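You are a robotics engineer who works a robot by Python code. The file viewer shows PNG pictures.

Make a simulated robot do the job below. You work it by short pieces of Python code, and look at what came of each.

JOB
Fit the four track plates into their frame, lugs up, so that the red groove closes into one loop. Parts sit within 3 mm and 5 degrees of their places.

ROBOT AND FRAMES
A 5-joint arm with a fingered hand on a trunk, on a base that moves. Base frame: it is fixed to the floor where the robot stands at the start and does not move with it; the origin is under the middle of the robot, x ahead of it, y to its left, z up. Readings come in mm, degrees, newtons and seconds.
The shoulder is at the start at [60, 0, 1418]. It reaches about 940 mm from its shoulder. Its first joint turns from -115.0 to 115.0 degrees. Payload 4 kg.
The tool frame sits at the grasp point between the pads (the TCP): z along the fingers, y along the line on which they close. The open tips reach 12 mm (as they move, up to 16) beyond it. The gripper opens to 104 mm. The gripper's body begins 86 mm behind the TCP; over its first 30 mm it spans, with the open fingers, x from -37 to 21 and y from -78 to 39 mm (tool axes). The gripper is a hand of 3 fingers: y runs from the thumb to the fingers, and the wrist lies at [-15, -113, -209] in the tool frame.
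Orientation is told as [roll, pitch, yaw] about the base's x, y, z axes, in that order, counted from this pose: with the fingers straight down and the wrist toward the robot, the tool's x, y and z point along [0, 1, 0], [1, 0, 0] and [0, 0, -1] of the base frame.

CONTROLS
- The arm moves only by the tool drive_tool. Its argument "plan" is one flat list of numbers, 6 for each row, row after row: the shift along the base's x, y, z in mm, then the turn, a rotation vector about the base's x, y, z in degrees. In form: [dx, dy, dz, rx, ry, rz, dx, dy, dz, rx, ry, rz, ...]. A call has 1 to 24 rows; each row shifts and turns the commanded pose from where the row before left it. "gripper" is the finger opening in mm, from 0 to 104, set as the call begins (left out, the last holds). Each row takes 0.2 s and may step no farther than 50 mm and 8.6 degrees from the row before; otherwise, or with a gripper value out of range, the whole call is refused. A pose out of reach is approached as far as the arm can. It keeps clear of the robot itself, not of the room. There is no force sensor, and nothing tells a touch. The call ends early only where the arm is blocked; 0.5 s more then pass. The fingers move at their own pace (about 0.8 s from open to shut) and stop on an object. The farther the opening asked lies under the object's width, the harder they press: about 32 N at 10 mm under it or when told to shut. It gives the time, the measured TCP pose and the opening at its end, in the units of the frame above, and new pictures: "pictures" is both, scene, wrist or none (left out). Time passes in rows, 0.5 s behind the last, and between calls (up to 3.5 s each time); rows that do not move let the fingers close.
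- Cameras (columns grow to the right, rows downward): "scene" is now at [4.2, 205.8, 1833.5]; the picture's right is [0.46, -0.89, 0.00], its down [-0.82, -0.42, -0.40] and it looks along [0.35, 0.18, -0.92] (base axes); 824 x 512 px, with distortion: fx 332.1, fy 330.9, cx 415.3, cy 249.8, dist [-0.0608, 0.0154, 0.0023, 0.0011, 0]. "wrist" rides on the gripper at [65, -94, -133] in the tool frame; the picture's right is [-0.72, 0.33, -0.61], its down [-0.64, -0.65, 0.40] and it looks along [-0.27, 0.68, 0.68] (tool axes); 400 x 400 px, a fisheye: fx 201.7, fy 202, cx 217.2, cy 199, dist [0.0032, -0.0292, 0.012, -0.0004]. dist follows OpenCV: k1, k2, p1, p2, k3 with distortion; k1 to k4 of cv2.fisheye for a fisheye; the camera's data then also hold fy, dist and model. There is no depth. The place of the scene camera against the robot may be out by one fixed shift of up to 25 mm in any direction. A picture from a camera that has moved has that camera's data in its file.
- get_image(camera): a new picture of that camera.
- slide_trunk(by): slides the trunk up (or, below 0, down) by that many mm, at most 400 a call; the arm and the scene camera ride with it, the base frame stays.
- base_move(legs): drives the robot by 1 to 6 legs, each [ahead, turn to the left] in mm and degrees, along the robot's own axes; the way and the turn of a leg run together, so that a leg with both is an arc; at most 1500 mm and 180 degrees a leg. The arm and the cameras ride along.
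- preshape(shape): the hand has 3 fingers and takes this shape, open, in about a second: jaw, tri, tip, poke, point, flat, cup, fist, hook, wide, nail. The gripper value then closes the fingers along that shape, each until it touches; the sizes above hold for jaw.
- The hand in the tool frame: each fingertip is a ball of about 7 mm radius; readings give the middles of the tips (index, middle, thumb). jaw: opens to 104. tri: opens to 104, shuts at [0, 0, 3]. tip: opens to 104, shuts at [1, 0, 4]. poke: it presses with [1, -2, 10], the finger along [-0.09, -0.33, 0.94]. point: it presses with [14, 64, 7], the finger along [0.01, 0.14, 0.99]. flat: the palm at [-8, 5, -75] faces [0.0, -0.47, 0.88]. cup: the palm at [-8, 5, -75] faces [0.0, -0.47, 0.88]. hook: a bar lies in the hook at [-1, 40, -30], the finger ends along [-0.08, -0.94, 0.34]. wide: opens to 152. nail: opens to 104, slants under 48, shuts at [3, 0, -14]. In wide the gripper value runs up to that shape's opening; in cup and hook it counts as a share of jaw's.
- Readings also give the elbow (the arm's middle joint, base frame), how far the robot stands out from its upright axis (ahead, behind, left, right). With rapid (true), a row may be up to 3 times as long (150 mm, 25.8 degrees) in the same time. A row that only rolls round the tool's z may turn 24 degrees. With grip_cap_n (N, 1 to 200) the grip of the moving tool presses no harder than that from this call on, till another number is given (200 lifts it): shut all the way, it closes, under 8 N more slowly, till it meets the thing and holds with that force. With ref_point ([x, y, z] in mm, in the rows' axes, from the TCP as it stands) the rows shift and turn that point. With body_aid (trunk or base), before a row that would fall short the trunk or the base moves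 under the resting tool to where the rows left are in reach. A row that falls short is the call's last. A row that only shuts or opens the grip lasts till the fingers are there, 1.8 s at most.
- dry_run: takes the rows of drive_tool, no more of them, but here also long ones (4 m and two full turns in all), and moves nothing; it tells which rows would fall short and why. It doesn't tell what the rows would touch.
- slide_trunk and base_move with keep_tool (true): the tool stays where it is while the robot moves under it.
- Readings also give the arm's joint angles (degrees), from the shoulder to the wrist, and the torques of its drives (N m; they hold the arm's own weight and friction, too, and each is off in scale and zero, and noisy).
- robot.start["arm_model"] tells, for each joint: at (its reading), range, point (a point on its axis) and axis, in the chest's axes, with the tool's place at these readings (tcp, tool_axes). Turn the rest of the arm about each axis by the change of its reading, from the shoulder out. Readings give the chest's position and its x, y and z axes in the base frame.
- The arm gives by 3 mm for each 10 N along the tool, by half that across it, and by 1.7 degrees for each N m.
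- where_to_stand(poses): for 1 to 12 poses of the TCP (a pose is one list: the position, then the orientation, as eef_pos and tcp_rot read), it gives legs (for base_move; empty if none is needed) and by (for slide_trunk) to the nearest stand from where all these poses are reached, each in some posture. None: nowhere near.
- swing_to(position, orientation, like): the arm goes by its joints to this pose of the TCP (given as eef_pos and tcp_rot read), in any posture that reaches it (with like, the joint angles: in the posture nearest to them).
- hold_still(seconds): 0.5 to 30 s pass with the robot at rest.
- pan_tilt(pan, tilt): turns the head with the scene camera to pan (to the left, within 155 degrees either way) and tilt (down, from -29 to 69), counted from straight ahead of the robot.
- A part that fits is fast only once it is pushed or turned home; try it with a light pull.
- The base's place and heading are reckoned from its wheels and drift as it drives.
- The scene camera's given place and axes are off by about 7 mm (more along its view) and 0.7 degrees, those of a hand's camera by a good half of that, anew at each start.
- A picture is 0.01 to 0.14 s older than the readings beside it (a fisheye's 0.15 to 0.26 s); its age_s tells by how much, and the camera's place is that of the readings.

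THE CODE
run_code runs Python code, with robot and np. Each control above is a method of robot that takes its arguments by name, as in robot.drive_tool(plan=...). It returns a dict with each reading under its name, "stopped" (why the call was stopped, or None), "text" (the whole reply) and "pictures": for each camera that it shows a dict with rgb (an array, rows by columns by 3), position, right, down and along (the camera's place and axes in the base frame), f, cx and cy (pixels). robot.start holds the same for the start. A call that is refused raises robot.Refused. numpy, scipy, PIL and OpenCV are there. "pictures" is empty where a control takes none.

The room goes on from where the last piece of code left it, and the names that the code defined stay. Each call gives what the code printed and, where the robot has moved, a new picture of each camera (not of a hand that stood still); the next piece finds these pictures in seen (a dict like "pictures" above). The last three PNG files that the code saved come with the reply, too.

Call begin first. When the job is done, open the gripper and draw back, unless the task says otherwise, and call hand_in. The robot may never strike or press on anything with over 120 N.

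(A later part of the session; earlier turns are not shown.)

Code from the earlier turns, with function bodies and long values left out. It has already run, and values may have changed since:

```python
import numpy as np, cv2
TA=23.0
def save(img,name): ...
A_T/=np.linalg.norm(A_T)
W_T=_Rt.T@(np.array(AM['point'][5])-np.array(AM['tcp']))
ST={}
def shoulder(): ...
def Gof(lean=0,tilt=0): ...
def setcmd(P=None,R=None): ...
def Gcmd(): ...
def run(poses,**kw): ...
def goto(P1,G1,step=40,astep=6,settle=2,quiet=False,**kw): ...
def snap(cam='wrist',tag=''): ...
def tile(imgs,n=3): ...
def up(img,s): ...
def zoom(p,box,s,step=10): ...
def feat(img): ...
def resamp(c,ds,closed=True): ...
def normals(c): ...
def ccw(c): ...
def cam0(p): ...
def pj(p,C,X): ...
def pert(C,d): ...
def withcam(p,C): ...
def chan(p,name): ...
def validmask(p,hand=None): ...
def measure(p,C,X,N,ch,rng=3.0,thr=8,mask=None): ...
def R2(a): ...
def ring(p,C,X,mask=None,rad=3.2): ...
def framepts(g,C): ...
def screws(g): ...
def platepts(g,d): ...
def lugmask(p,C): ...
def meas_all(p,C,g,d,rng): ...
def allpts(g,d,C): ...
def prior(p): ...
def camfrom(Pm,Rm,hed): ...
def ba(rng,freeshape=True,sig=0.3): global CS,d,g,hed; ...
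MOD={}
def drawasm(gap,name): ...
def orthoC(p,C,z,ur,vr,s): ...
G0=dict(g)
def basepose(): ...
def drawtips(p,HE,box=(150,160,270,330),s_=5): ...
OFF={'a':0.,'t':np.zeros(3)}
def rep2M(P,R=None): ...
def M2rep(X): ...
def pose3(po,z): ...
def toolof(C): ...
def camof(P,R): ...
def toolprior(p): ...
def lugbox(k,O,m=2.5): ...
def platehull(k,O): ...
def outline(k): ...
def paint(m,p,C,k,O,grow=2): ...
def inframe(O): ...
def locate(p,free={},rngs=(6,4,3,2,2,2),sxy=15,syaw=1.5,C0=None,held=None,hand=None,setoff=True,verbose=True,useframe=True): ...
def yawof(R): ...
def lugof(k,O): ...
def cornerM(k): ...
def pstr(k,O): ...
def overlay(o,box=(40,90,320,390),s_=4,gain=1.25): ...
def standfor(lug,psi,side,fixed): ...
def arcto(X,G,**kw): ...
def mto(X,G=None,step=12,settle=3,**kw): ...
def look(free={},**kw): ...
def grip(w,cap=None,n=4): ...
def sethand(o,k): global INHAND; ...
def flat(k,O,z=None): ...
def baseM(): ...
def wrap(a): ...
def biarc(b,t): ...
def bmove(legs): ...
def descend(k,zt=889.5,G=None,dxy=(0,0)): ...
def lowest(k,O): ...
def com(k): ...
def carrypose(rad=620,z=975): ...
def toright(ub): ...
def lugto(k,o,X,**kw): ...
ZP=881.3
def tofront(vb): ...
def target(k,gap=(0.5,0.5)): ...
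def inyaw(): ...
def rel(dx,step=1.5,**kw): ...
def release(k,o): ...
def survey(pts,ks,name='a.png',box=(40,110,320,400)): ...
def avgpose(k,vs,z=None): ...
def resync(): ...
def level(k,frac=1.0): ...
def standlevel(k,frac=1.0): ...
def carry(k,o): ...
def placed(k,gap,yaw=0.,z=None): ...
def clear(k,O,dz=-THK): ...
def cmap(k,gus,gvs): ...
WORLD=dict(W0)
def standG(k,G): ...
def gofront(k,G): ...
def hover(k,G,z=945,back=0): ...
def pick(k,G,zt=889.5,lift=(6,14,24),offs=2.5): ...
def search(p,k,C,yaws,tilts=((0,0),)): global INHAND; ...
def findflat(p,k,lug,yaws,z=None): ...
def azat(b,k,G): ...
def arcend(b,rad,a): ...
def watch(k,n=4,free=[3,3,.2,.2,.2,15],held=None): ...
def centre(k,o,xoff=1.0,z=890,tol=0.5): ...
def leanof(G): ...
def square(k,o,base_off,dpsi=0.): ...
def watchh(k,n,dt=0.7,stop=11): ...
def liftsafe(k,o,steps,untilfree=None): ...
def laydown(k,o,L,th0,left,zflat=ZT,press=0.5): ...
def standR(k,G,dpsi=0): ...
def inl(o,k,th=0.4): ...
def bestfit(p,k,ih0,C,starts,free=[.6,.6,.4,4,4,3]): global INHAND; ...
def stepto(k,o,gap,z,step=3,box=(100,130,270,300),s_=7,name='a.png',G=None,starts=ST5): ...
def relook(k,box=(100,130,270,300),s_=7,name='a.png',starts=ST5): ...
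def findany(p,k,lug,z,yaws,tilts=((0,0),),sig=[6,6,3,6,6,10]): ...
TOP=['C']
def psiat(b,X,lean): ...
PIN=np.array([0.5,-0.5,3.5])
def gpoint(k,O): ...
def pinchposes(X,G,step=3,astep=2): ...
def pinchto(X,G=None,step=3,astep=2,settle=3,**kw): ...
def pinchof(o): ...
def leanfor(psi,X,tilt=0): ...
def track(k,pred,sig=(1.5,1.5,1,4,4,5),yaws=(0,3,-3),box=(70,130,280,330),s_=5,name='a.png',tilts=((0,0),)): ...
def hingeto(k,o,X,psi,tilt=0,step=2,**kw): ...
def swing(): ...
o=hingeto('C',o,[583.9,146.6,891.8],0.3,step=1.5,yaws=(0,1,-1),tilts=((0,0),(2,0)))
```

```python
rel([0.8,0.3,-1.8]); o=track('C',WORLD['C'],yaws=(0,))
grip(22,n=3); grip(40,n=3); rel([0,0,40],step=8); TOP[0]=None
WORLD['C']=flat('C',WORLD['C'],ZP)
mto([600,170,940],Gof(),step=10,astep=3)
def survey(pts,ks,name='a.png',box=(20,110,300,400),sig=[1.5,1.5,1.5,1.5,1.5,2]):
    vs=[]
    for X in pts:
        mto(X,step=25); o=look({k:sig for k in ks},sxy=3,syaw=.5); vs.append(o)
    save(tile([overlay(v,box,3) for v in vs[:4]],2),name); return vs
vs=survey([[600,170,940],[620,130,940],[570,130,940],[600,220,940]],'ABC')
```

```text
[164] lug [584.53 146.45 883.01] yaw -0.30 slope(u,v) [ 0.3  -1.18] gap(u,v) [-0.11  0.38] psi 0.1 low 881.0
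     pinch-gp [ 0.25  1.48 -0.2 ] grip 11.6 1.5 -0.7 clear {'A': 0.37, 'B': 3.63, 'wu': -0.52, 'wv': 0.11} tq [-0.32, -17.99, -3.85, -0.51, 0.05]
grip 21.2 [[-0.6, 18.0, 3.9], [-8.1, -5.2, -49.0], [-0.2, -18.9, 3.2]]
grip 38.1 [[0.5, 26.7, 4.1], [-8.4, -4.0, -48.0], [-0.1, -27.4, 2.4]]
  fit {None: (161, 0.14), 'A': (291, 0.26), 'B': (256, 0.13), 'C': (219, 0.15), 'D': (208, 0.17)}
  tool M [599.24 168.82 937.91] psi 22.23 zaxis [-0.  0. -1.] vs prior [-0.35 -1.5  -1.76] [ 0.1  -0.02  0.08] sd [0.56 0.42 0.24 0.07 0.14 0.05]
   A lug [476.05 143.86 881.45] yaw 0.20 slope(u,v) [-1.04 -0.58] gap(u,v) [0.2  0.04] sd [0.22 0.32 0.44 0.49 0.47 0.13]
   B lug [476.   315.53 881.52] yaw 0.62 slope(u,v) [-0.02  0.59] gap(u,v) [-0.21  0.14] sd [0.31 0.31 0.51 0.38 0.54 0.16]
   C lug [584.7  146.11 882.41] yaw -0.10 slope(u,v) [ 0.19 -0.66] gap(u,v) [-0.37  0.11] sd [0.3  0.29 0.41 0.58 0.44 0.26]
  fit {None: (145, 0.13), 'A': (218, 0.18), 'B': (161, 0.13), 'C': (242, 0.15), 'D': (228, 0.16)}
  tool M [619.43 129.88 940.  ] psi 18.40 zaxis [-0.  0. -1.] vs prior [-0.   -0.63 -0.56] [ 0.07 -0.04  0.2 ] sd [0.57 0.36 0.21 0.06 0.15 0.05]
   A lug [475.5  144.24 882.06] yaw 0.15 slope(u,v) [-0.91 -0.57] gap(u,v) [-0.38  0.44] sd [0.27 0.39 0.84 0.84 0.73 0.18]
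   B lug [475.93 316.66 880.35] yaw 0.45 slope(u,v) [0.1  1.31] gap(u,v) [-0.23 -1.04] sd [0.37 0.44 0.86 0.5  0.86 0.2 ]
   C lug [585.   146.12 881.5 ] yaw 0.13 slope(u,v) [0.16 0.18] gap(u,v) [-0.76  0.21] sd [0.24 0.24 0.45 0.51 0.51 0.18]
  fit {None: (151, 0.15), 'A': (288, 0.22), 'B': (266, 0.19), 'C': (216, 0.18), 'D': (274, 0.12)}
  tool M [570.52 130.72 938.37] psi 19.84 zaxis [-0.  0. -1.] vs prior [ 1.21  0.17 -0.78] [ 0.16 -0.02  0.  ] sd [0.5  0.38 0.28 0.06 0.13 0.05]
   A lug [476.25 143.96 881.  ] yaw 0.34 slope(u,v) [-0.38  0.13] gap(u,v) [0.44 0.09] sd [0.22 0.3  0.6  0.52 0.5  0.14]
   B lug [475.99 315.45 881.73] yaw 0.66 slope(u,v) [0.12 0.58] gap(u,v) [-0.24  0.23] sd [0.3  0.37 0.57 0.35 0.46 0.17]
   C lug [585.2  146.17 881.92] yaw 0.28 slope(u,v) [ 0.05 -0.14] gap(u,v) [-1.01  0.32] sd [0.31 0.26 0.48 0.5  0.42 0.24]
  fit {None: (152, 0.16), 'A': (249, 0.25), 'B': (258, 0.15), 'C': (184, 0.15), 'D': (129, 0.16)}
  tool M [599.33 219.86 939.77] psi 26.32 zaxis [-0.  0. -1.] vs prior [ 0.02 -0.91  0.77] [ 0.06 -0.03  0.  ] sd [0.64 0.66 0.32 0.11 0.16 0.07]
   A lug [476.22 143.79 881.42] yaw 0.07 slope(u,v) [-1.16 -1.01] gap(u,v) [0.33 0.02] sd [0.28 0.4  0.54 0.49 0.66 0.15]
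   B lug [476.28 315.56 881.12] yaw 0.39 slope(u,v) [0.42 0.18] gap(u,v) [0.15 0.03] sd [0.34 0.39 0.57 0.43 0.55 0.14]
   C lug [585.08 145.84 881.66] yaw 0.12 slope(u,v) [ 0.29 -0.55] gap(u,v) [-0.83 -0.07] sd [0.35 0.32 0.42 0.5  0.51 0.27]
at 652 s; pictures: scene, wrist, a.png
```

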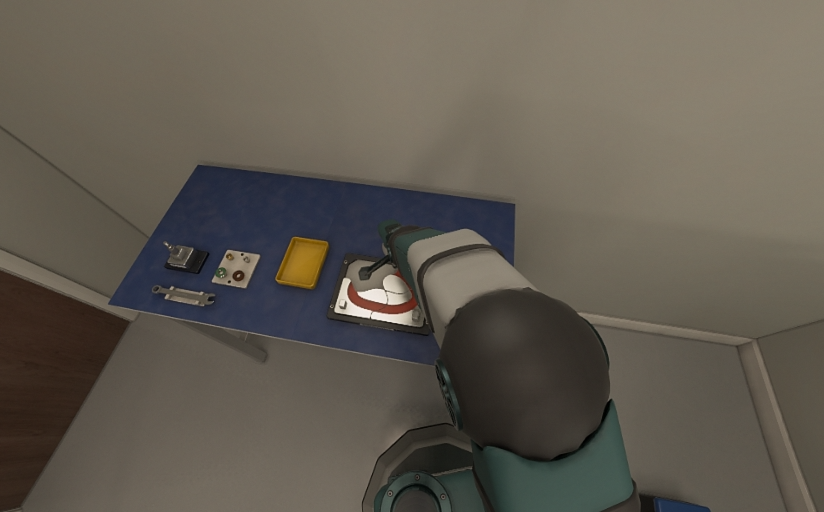

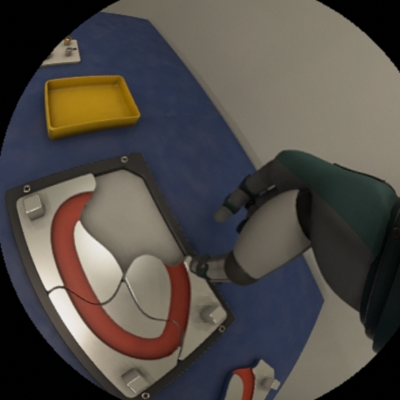

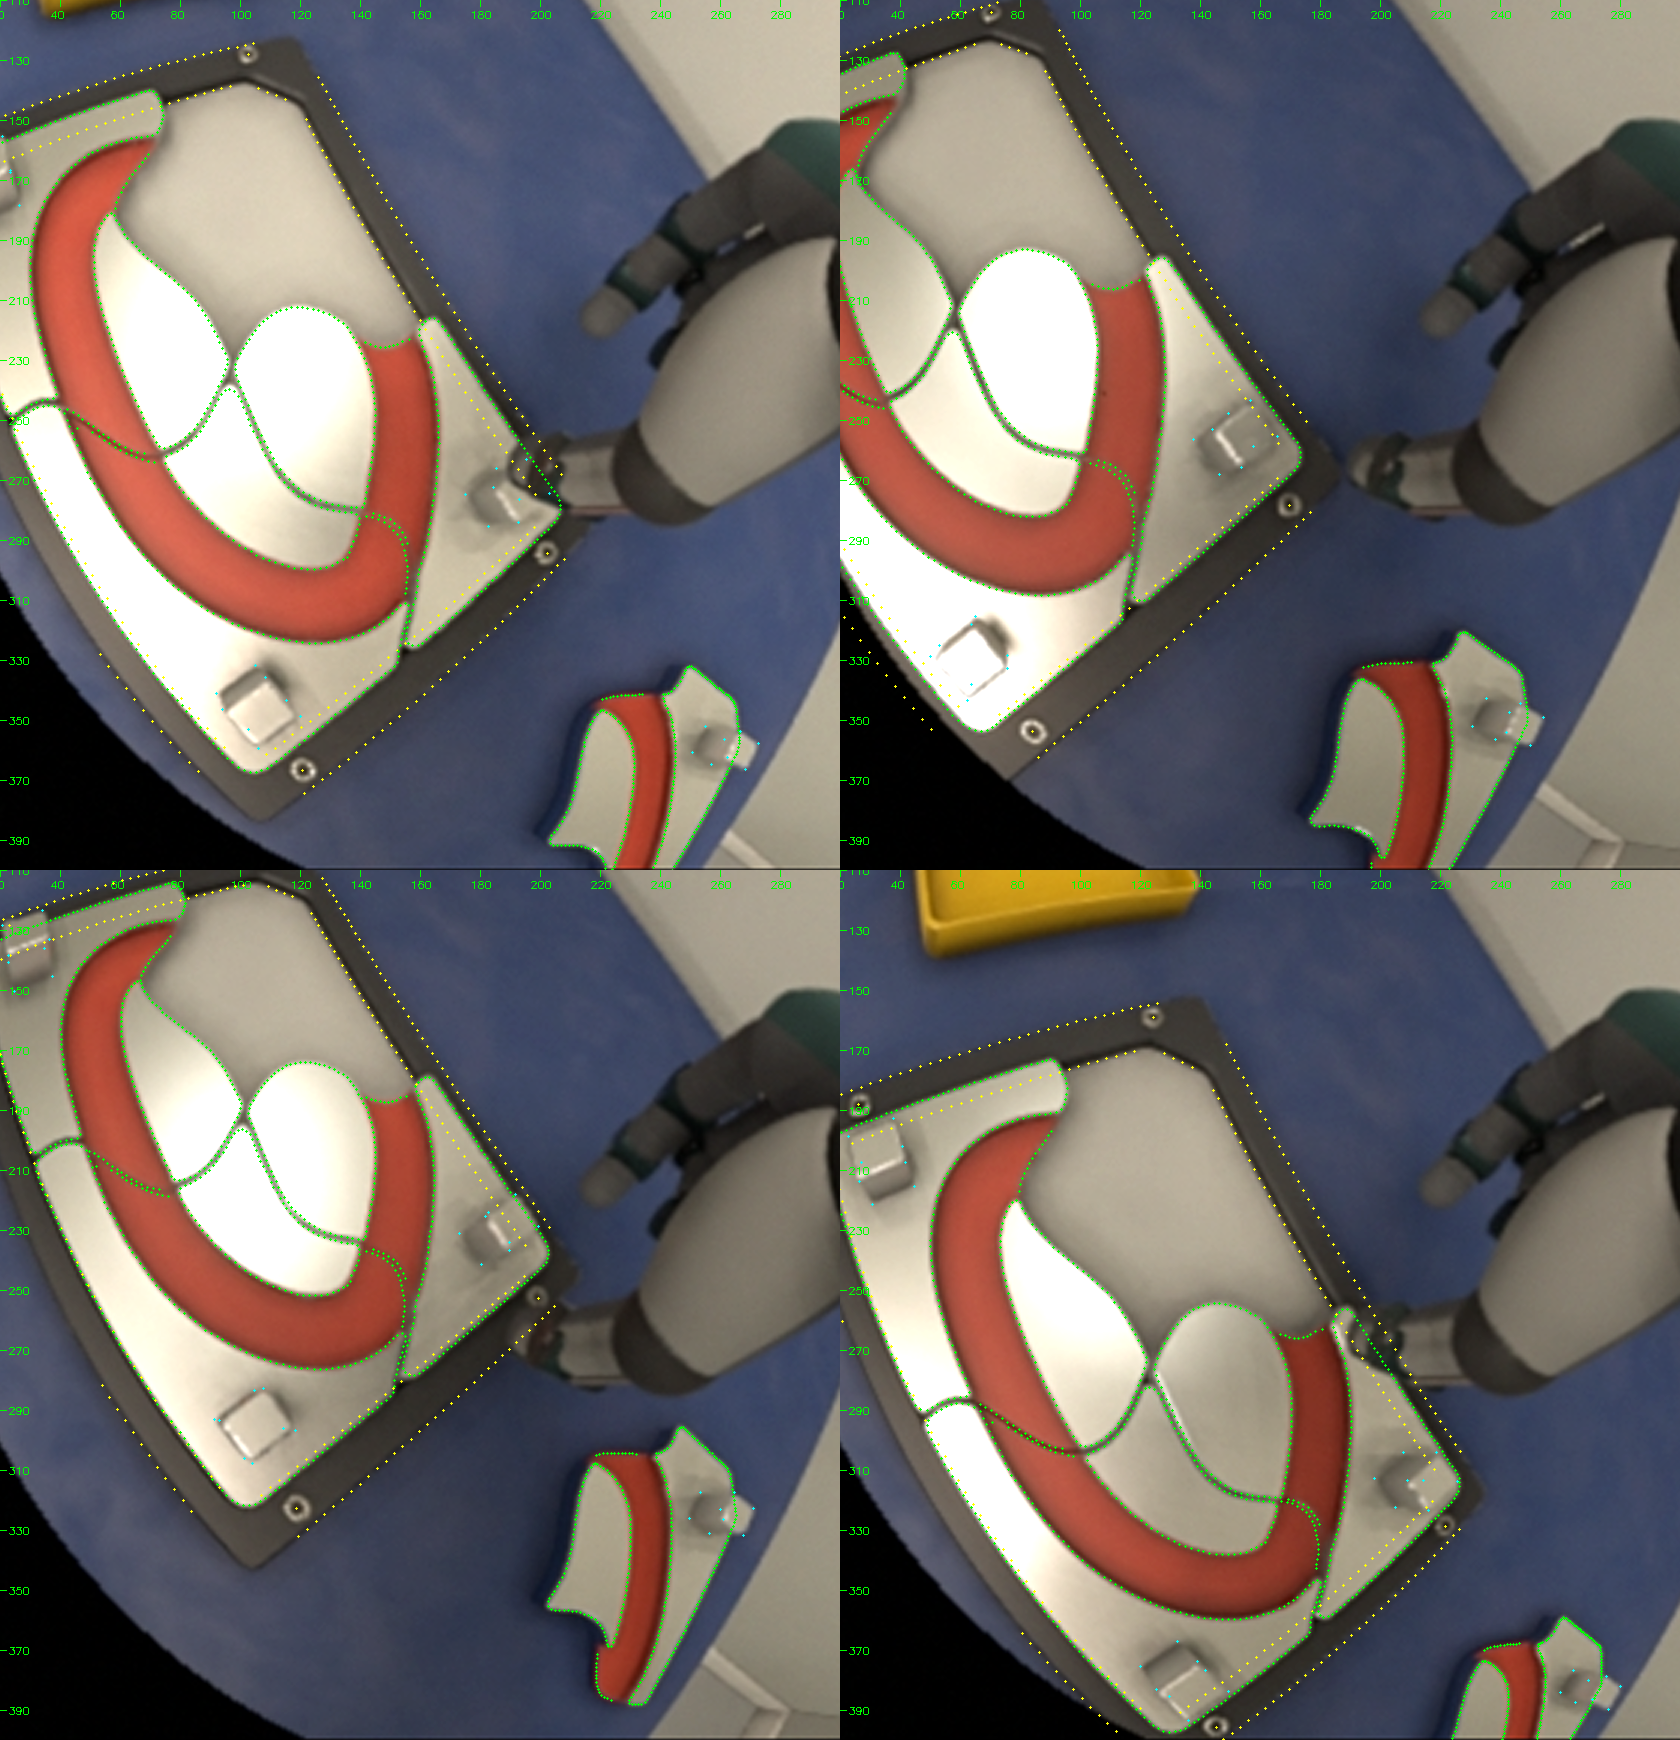

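```python
import inspect
for k in 'ABC':
    WORLD[k]=avgpose(k,vs)
for k in 'ABCD': print(k,pstr(k,WORLD[k]) if pstr.__code__.co_argcount>1 else pstr(WORLD[k]))
names='Gof Gcmd leanof mto rel arcto carrypose grip resync bmove baseM biarc toright tofront gofront standG standR psiat hover descend centre square snap look locate overlay save tile zoom pstr flat avgpose lugof gpoint lowest clear placed target sethand level standlevel carry liftsafe watch watchh bestfit relook stepto lugto laydown findflat findany pinchto pinchof leanfor track hingeto swing release survey'.split()
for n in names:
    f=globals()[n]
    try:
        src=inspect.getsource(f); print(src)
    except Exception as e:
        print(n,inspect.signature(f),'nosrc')
```

```text
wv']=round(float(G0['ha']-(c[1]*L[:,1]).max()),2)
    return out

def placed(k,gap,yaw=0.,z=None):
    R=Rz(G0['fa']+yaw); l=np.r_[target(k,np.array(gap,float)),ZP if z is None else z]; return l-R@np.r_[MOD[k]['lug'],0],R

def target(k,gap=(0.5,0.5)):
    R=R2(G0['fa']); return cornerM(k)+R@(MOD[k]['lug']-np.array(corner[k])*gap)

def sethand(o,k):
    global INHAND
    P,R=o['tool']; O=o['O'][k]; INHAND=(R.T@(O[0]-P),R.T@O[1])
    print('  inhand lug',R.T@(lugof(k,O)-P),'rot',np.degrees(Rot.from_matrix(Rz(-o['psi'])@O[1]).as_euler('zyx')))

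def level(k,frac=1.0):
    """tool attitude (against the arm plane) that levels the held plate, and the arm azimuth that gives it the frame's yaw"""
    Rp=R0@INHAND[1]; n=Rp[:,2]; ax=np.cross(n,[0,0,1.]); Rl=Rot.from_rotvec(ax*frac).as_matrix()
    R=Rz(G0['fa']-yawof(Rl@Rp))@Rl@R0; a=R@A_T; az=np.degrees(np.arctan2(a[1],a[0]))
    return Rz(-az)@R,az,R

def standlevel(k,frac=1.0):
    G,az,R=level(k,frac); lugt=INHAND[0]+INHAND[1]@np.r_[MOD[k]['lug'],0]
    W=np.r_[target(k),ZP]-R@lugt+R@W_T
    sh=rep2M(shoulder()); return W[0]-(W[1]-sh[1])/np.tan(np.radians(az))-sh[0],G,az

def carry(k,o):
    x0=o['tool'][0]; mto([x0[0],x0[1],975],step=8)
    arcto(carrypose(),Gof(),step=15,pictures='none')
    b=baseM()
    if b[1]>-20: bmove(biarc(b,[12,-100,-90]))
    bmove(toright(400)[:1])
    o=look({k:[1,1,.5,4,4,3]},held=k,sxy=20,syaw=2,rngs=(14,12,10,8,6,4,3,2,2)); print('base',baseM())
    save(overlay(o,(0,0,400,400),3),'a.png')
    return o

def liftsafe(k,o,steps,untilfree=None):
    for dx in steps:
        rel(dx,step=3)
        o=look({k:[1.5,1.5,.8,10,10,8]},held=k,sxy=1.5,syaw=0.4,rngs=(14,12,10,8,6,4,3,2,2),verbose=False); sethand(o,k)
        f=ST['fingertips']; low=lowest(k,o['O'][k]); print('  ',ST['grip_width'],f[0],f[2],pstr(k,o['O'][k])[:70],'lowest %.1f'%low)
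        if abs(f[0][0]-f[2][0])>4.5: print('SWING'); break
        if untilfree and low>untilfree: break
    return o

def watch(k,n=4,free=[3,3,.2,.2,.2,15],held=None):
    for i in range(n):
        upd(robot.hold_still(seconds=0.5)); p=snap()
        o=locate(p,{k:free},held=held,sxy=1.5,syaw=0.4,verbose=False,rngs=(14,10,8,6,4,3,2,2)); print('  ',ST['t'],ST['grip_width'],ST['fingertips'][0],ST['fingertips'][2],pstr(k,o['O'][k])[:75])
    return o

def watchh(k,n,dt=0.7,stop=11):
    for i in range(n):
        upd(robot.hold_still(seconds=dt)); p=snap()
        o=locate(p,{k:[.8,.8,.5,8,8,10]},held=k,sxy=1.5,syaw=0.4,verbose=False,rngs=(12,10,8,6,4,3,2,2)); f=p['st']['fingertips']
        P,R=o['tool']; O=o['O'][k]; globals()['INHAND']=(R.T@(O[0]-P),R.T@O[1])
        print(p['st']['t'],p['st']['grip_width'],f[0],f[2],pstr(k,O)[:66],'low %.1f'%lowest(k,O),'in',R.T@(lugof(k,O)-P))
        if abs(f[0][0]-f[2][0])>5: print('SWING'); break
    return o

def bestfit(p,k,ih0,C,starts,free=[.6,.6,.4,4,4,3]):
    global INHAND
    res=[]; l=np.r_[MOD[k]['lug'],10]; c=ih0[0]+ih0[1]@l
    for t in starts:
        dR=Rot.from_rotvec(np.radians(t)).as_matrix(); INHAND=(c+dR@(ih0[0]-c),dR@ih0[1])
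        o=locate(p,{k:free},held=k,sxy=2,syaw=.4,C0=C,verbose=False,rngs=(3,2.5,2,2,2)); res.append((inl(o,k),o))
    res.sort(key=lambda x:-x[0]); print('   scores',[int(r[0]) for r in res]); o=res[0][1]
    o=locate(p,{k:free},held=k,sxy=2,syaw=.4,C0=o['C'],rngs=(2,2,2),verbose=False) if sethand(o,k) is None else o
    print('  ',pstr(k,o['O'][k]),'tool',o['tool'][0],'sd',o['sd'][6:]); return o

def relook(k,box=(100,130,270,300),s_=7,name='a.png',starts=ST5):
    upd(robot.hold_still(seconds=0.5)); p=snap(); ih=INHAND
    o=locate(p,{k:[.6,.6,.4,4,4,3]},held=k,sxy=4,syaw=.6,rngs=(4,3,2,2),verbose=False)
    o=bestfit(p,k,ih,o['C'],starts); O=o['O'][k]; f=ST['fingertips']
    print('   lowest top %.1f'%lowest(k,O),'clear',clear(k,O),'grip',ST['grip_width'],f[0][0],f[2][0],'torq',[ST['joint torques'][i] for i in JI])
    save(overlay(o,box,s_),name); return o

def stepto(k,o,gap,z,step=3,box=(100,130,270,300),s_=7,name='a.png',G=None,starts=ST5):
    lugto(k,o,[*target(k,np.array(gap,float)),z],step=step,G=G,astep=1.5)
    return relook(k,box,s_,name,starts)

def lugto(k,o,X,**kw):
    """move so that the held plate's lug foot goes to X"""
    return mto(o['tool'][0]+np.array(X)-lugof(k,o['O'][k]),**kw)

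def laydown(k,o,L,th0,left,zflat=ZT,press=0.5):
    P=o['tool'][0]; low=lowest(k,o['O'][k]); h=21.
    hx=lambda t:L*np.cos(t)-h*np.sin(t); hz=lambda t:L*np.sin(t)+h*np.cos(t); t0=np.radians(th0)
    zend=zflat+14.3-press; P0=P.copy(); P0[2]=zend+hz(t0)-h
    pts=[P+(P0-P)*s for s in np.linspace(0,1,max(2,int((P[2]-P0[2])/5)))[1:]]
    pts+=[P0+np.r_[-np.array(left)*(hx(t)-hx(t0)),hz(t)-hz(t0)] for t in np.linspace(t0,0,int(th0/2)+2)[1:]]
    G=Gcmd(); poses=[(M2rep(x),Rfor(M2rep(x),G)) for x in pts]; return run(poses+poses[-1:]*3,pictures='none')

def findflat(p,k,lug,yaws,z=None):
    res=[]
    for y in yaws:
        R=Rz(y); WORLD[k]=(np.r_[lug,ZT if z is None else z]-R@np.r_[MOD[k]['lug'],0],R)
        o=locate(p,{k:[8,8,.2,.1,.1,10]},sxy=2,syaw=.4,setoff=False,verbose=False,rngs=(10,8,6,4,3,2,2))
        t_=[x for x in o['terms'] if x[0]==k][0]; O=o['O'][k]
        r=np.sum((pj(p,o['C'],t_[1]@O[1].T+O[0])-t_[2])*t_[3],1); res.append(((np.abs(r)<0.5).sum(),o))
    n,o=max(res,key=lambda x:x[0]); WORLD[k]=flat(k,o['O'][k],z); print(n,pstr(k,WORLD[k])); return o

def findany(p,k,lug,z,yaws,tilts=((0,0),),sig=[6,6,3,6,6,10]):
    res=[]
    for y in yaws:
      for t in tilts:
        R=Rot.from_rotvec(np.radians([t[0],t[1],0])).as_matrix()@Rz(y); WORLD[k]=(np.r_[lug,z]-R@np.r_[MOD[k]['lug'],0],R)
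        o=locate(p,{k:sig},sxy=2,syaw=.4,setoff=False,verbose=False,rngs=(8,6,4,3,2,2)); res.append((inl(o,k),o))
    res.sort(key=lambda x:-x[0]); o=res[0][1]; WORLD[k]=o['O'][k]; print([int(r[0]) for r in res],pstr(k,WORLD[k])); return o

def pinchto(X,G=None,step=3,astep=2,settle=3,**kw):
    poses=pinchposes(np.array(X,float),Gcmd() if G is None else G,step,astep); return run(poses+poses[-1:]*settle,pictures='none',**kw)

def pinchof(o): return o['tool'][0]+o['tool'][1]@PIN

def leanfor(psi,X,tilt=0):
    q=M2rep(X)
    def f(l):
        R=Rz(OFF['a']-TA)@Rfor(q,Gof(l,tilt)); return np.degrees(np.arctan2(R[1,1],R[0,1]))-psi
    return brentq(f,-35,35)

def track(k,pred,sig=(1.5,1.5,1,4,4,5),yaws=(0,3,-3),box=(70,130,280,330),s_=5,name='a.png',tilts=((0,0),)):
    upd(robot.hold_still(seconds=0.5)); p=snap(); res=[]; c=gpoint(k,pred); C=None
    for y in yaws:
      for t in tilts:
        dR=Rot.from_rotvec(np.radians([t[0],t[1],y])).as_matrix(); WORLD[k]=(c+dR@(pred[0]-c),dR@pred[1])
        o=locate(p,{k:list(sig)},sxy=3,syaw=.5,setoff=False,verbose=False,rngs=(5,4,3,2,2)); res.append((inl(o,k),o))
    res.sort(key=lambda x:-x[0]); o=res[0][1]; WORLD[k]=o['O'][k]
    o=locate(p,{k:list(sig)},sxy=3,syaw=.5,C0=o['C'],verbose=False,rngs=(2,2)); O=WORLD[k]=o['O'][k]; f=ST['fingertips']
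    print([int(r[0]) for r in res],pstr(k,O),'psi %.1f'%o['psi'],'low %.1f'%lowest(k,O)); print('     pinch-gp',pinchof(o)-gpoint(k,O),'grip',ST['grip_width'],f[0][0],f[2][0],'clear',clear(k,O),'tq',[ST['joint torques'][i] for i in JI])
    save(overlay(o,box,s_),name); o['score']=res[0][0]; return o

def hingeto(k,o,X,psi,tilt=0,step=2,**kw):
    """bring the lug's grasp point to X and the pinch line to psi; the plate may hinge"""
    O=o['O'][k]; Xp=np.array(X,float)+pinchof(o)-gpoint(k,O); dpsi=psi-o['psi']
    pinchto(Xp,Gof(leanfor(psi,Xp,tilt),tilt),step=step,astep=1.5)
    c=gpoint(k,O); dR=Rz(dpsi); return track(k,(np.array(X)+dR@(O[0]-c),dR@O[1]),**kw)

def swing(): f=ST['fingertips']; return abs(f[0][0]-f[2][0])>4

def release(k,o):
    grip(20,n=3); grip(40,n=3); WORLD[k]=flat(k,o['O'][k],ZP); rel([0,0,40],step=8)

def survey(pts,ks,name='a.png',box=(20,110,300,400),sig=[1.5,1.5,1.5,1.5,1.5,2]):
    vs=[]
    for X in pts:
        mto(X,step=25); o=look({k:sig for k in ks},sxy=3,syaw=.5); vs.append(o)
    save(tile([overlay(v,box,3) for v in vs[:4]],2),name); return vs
at 652 s; pictures: none, as the robot has not moved
```

```python
for k in 'ABCD': print(k,pstr(k,WORLD[k]))
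print(G0); print(PIN,A_T,W_T,OFF,TA)
for k in 'ABCD': print(k,{a:(np.round(b,1).tolist() if isinstance(b,np.ndarray) and b.size<40 else type(b)) for a,b in MOD[k].items()})
print(ST)
```

```text
A lug [476.   143.96 881.3 ] yaw 0.19 slope(u,v) [-0. -0.] gap(u,v) [0.14 0.14]
B lug [476.05 315.8  881.3 ] yaw 0.53 slope(u,v) [-0. -0.] gap(u,v) [-0.13 -0.16]
C lug [584.99 146.06 881.3 ] yaw 0.11 slope(u,v) [-0.  0.] gap(u,v) [-0.74  0.14]
D lug [592.   -14.7  874.91] yaw -80.89 slope(u,v) [-0.  0.] gap(u,v) [-15.71 366.18]
{'zt': np.float64(874.9103126166879), 'zg': np.float64(869.1695384519924), 'fu': np.float64(531.4944715588006), 'fv': np.float64(229.14840580116362), 'fa': np.float64(-0.1593217860046262), 'hb': np.float64(75.32423322117624), 'ha': np.float64(105.55302177294061), 'zf': np.float64(870.8143905745377), 'zr': np.float64(875.2373549122142), 'ob': np.float64(87.77824776658107), 'oa': np.float64(121.7532908977945), 'z0': np.float64(873.9742013216375), 'sb': np.float64(60.04395582911526), 'sa': np.float64(114.11522124086717), 'zs': np.float64(878.2153333537294), 'ch': np.float64(18.1309477136754)}
[ 0.5 -0.5  3.5] [-0.   0.6  0.8] [ -15.11 -113.58 -209.21] {'a': np.float64(-0.998060722702369), 't': array([-24.52, -14.52,  -1.81])} 23.0
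A {'P': <class 'numpy.ndarray'>, 'N': <class 'numpy.ndarray'>, 'T': <class 'numpy.ndarray'>, 'C': <class 'numpy.ndarray'>, 'pose': [705.5, 362.5, -109.3], 'lug': [20.0, 20.0], 'X': <class 'numpy.ndarray'>, 'N3': <class 'numpy.ndarray'>, 'side': <class 'numpy.ndarray'>, 'out': <class 'numpy.ndarray'>}
B {'P': <class 'numpy.ndarray'>, 'N': <class 'numpy.ndarray'>, 'T': <class 'numpy.ndarray'>, 'C': <class 'numpy.ndarray'>, 'pose': [749.7, 59.7, -190.0], 'lug': [19.6, -19.4], 'X': <class 'numpy.ndarray'>, 'N3': <class 'numpy.ndarray'>, 'side': <class 'numpy.ndarray'>, 'out': <class 'numpy.ndarray'>}
C {'P': <class 'numpy.ndarray'>, 'N': <class 'numpy.ndarray'>, 'T': <class 'numpy.ndarray'>, 'C': <class 'numpy.ndarray'>, 'pose': [651.8, -52.1, -84.7], 'lug': [-22.3, 22.5], 'X': <class 'numpy.ndarray'>, 'N3': <class 'numpy.ndarray'>, 'side': <class 'numpy.ndarray'>, 'out': <class 'numpy.ndarray'>}
D {'P': <class 'numpy.ndarray'>, 'N': <class 'numpy.ndarray'>, 'T': <class 'numpy.ndarray'>, 'C': <class 'numpy.ndarray'>, 'pose': [621.8, -31.7, -81.0], 'lug': [-21.5, -26.8], 'X': <class 'numpy.ndarray'>, 'N3': <class 'numpy.ndarray'>, 'side': <class 'numpy.ndarray'>, 'out': <class 'numpy.ndarray'>}
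{'stopped': None, 't': 651.9, 'eef_pos': [472.7, 468.4, 939.5], 'tcp_rot': [0.2, 0.4, 50.1], 'grip_width': 38.5, 'shape': 'tip', 'fingertips': [[0.5, 26.7, 4.1], [-8.4, -4.0, -48.0], [-0.1, -27.4, 2.4]], 'joint angles': [-97.1, 50.1, 0.0, 92.5, 0.0, 0.7, 0.4], 'joint torques': [-0.85, -22.02, -0.42, -5.28, -0.04, -0.8, 0.19], 'elbow': [254.1, 181.3, 1409.7], 'trunk travel left (down, up)': [-732.0, 258.0], 'robot x, y, heading': [36.0, 7.8, -46.6], 'stands out': [286.0, 286.0, 685.0, 326.0], 'chest position': [33.6, 6.0, 1218.6], 'chest axes': [[0.6861, -0.7275, 0.0002], [0.7275, 0.6861, -0.0003], [0.0001, 0.0003, 1.0]], 'head pan, tilt': [80.1, 59.9], "joints allow a turn about the tool's z of": [0.0, 0.0], 'cut short': 'leg 1'}
at 652 s; pictures: none, as the robot has not moved
```

```python
import cv2
from PIL import Image
S=5
img=np.full((200*S,260*S,3),255,np.uint8)
def px(P): 
    P=np.atleast_2d(P); return np.c_[(360-P[:,1])*S,(630-P[:,0])*S].astype(np.int32)
cols={'A':(200,0,0),'B':(0,150,0),'C':(0,0,200),'D':(0,0,0)}
for k in 'ABCD':
    O=WORLD[k] if k!='D' else placed('D',(0.3,0.3))
    X=np.c_[MOD[k]['out'][:,:2],np.zeros(len(MOD[k]['out']))]@O[1].T+O[0]
    for q in px(X): cv2.circle(img,tuple(map(int,q)),1,cols[k],-1)
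    l=lugof(k,O); cv2.rectangle(img,tuple(map(int,px(l[:2]+[8,7])[0])),tuple(map(int,px(l[:2]-[8,7])[0])),cols[k],1)
cv2.rectangle(img,tuple(map(int,px([G0['fu']+G0['hb'],G0['fv']+G0['ha']])[0])),tuple(map(int,px([G0['fu']-G0['hb'],G0['fv']-G0['ha']])[0])),(120,120,120),1)
Image.fromarray(img).save('lay.png')
print(target('D',(0.3,0.3)), MOD['D']['out'].shape)
for g in [(0,0),(0,-1),(0.3,0.3),(0.5,0),(0.5,0.5),(-0.5,0),(0,0.5),(1,1)]: print(g,clear('D',placed('D',g)))
```

```text
[585.28 307.46] (235, 2)
(0, 0) {'B': 0.55, 'C': 0.08, 'wu': -0.12, 'wv': -0.11}
(0, -1) {'B': 0.1, 'C': 0.71, 'wu': -0.12, 'wv': -1.11}
(0.3, 0.3) {'B': 0.15, 'C': -0.35, 'wu': 0.18, 'wv': 0.19}
(0.5, 0) {'B': 0.1, 'C': -0.36, 'wu': 0.38, 'wv': -0.11}
(0.5, 0.5) {'B': -0.12, 'C': -0.63, 'wu': 0.38, 'wv': 0.39}
(-0.5, 0) {'B': 1.0, 'C': 0.38, 'wu': -0.62, 'wv': -0.11}
(0, 0.5) {'B': 0.32, 'C': -0.31, 'wu': -0.12, 'wv': 0.39}
(1, 1) {'B': -0.8, 'C': -1.33, 'wu': 0.88, 'wv': 0.89}
at 652 s; pictures: lay.png
```

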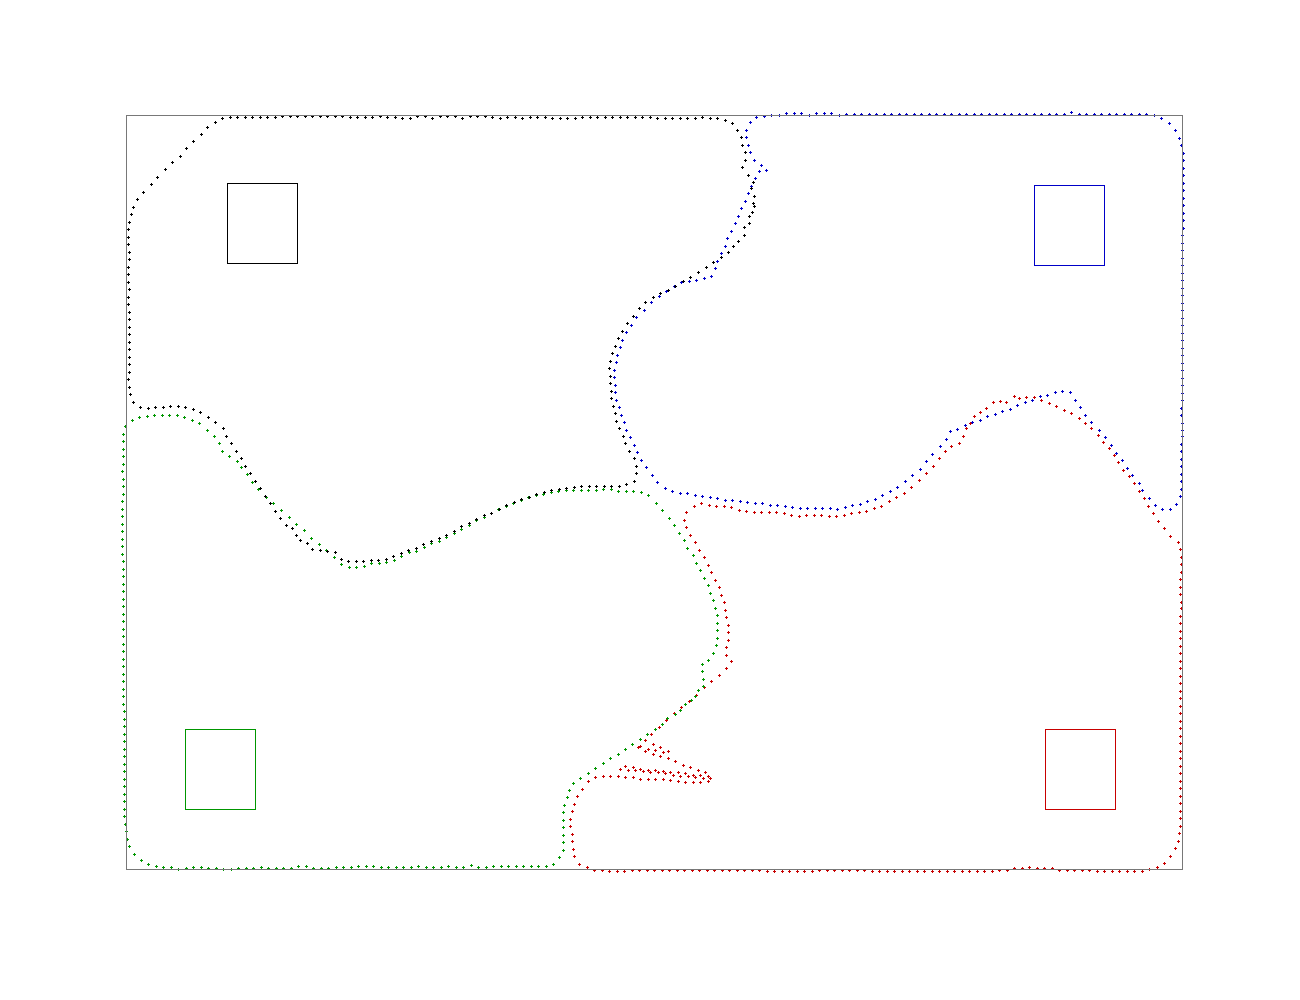

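```python
print('lean for 9:',leanfor(9.1,[592,-14.7,890]), 'base',baseM(), 'sh',rep2M(shoulder()))
G=Gof(leanfor(9.1,[592,-14.7,890]))
mto([600,220,965],step=12)
o=hover('D',G,z=950)
o=look({'D':[3,3,.2,.1,.1,3]},sxy=4,syaw=.6)
save(overlay(o,(0,0,400,400),3),'a.png')
```

```text
lean for 9: -2.853483476678196 base [ 11.55 -22.03 -70.6 ] sh [  28.48  -79.32 1216.8 ]
t 656.6 T [615.47  10.34 950.9 ] yaz 9.70 rpy [-2.6, -0.1, 32.7] grip 38.5 q [-75.9, 40.4, 110.8, -8.4, -4.4] stopped None
  fit {None: (100, 0.21), 'A': (117, 0.37), 'C': (201, 0.17), 'D': (278, 0.17)}
  tool M [594.13 -16.12 950.51] psi 8.99 zaxis [ 0.01 -0.05 -1.  ] vs prior [ 2.02 -1.2   0.44] [-0.11 -0.23  0.08] sd [0.46 0.41 0.21 0.09 0.12 0.04]
base [ 13.66 -22.12 -70.73] want psi 8.952902969444722
  fit {None: (100, 0.19), 'A': (119, 0.28), 'C': (199, 0.14), 'D': (278, 0.12)}
  tool M [594.03 -16.77 950.92] psi 9.01 zaxis [ 0.01 -0.05 -1.  ] vs prior [ 0.01 -0.93  0.73] [-0.02 -0.06  0.24] sd [0.58 0.52 0.39 0.1  0.15 0.11]
   D lug [591.86 -15.47 874.87] yaw -80.89 slope(u,v) [0.01 0.01] gap(u,v) [-15.58 366.94] sd [0.41 0.27 0.19 0.1  0.1  0.16]
at 658 s; pictures: scene, wrist, a.png
```

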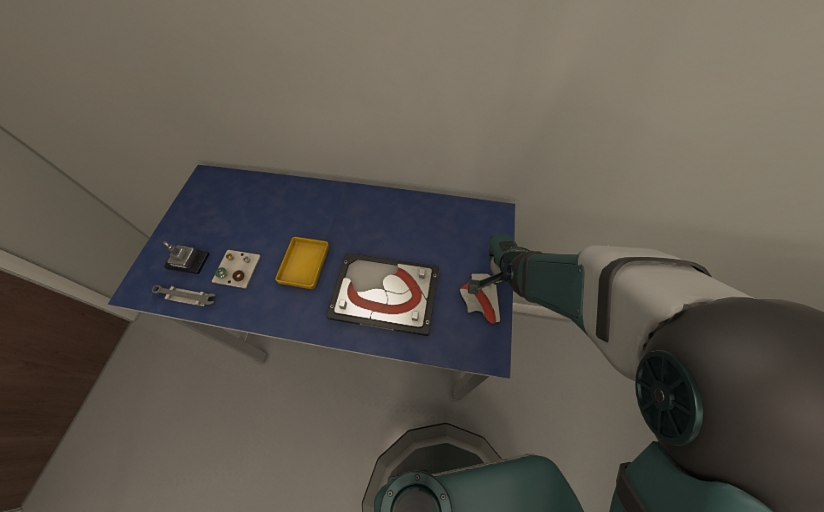

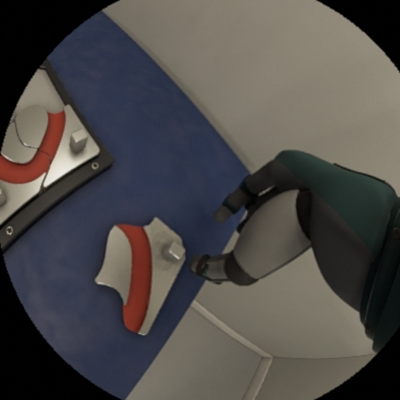

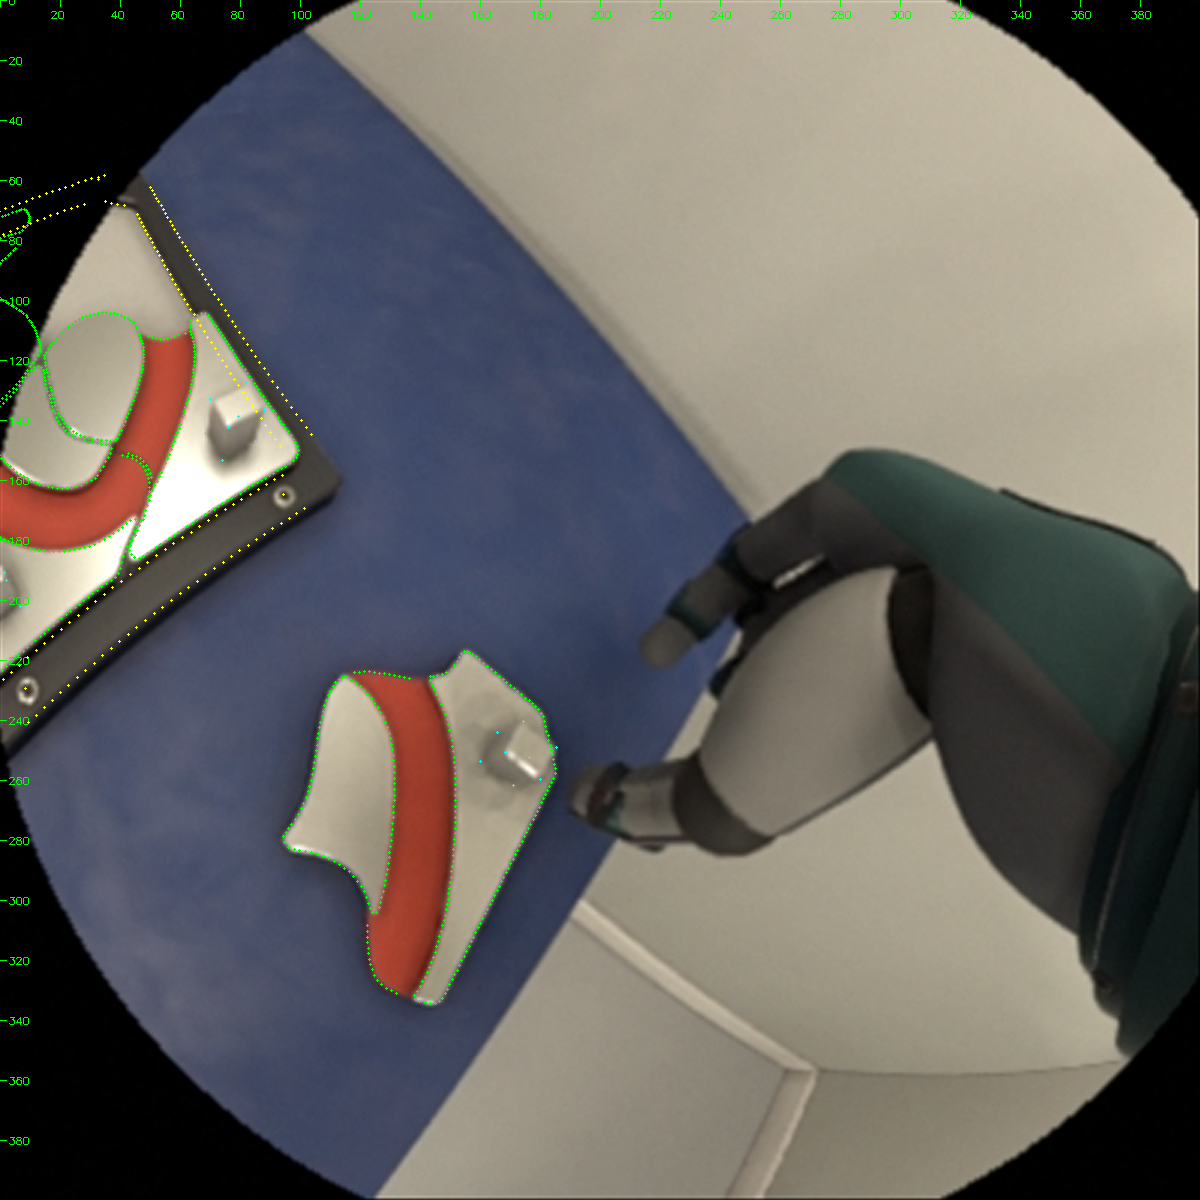

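```python
o=descend('D',zt=890)
o=centre('D',o,xoff=0.5,z=890)
save(overlay(o,(130,150,280,300),7),'a.png')
print(pinchof(o)-gpoint('D',WORLD['D']), leanfor(40,[595,40,886]))
```

```text
z 912.0 err [ 2.43  2.27 -0.39] psi 9.35
   z 900.0 err [-1.   -0.17  0.46] psi 9.29
   z 890.0 err [ 0.11  0.39 -0.43] psi 9.30
   centre err [ 0.03  0.88 -0.43]
   centre err [-0.63 -0.15 -0.6 ]
   centre err [0.53 0.13 0.2 ]
   centre err [-0.14  0.12 -0.12]
[-0.59 -0.15  0.45] -22.669148879281718
at 667 s; pictures: scene, wrist, a.png
```

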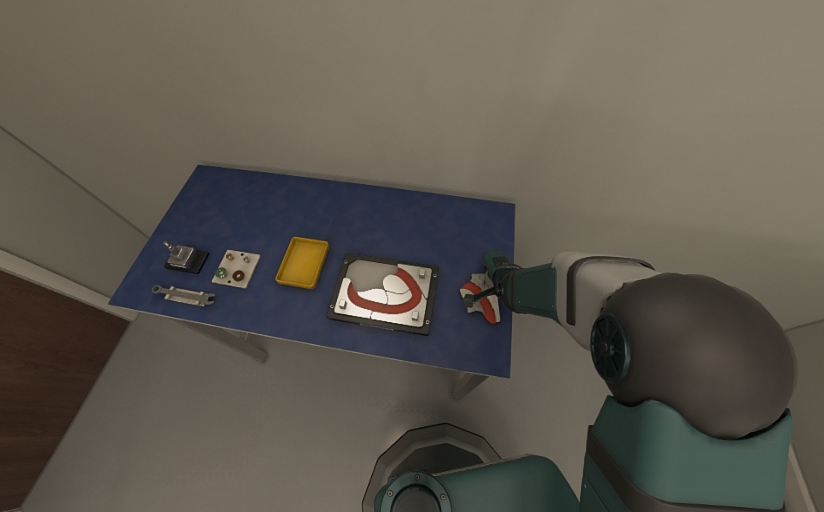

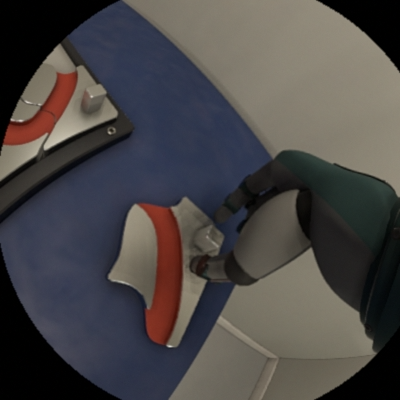

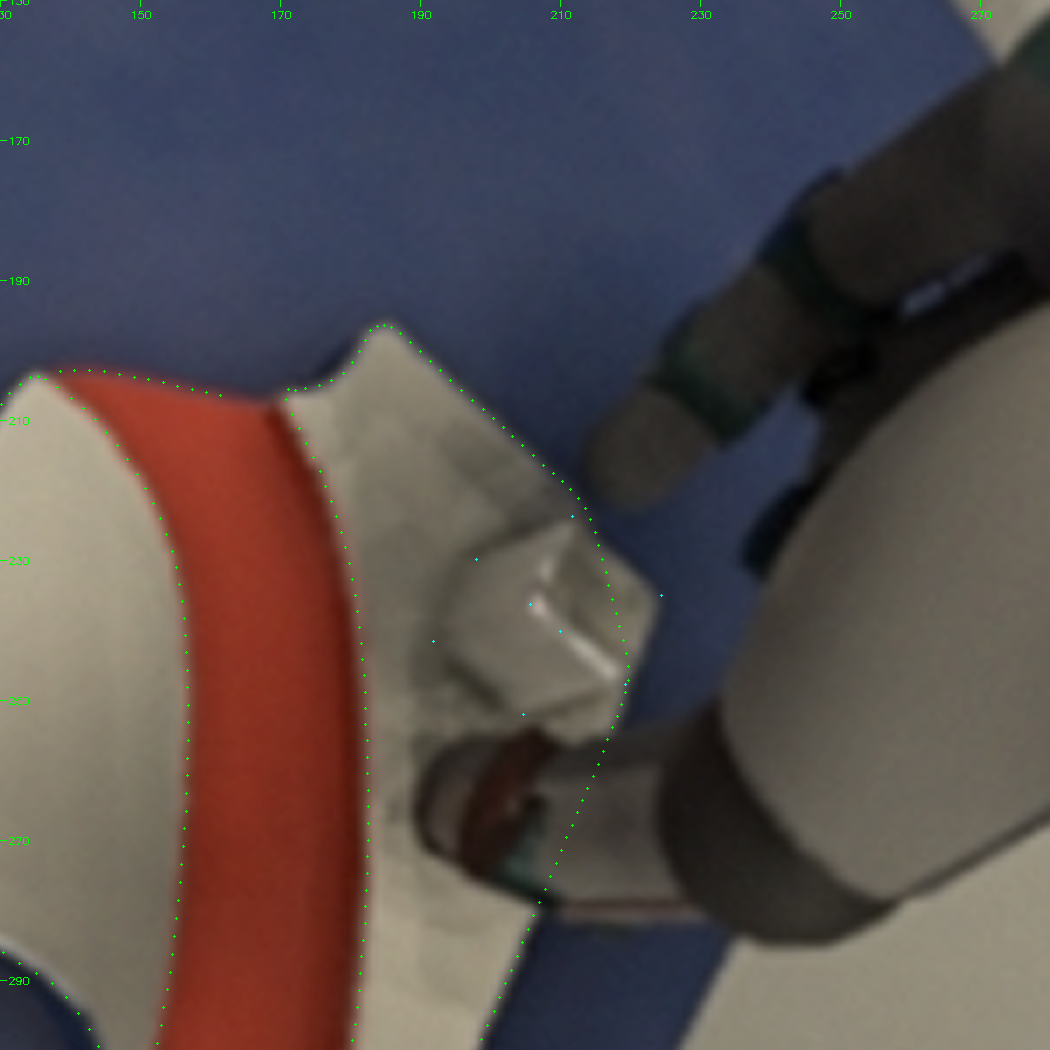

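```python
grip(22,cap=8,n=3); grip(0,cap=8,n=5)
BX=(70,150,280,360)
o=track('D',WORLD['D'],box=BX)
if not swing():
    o=hingeto('D',o,[592,0,886.3],17,box=BX)
if not swing():
    o=hingeto('D',o,[592,15,886.3],25,box=BX)
```

```text
grip 20.7 [[0.6, 18.4, 4.7], [-8.8, -4.7, -46.9], [-0.6, -18.3, 3.4]]
grip 9.0 [[1.5, 12.4, 4.4], [-8.0, -3.1, -57.2], [0.2, -12.1, 2.3]]
[213, 213, 213] lug [592.29 -15.16 874.14] yaw -80.38 slope(u,v) [0.06 0.29] gap(u,v) [-16.16 366.37] psi 9.3 low 873.9
     pinch-gp [-1.33 -0.47  0.59] grip 9.0 1.5 0.2 clear {'wu': -12.59, 'wv': 286.12} tq [-0.62, -20.27, -3.79, -0.85, 0.13]
[207, 207, 207] lug [591.77   0.68 874.88] yaw -70.69 slope(u,v) [ 0.5  -0.45] gap(u,v) [-17.97 345.25] psi 16.9 low 873.9
     pinch-gp [-1.35 -0.8   0.89] grip 8.9 1.5 0.2 clear {'wu': -11.34, 'wv': 275.99} tq [-0.84, -21.11, -4.28, -0.87, 0.2]
[207, 207, 207] lug [591.88  14.64 875.14] yaw -62.33 slope(u,v) [ 0.9  -0.77] gap(u,v) [-19.35 326.45] psi 24.6 low 873.6
     pinch-gp [-0.99 -1.38  1.04] grip 8.9 1.5 0.2 clear {'wu': -10.42, 'wv': 267.18} tq [-0.41, -20.62, -4.65, -0.91, 0.16]
at 677 s; pictures: scene, wrist, a.png
```

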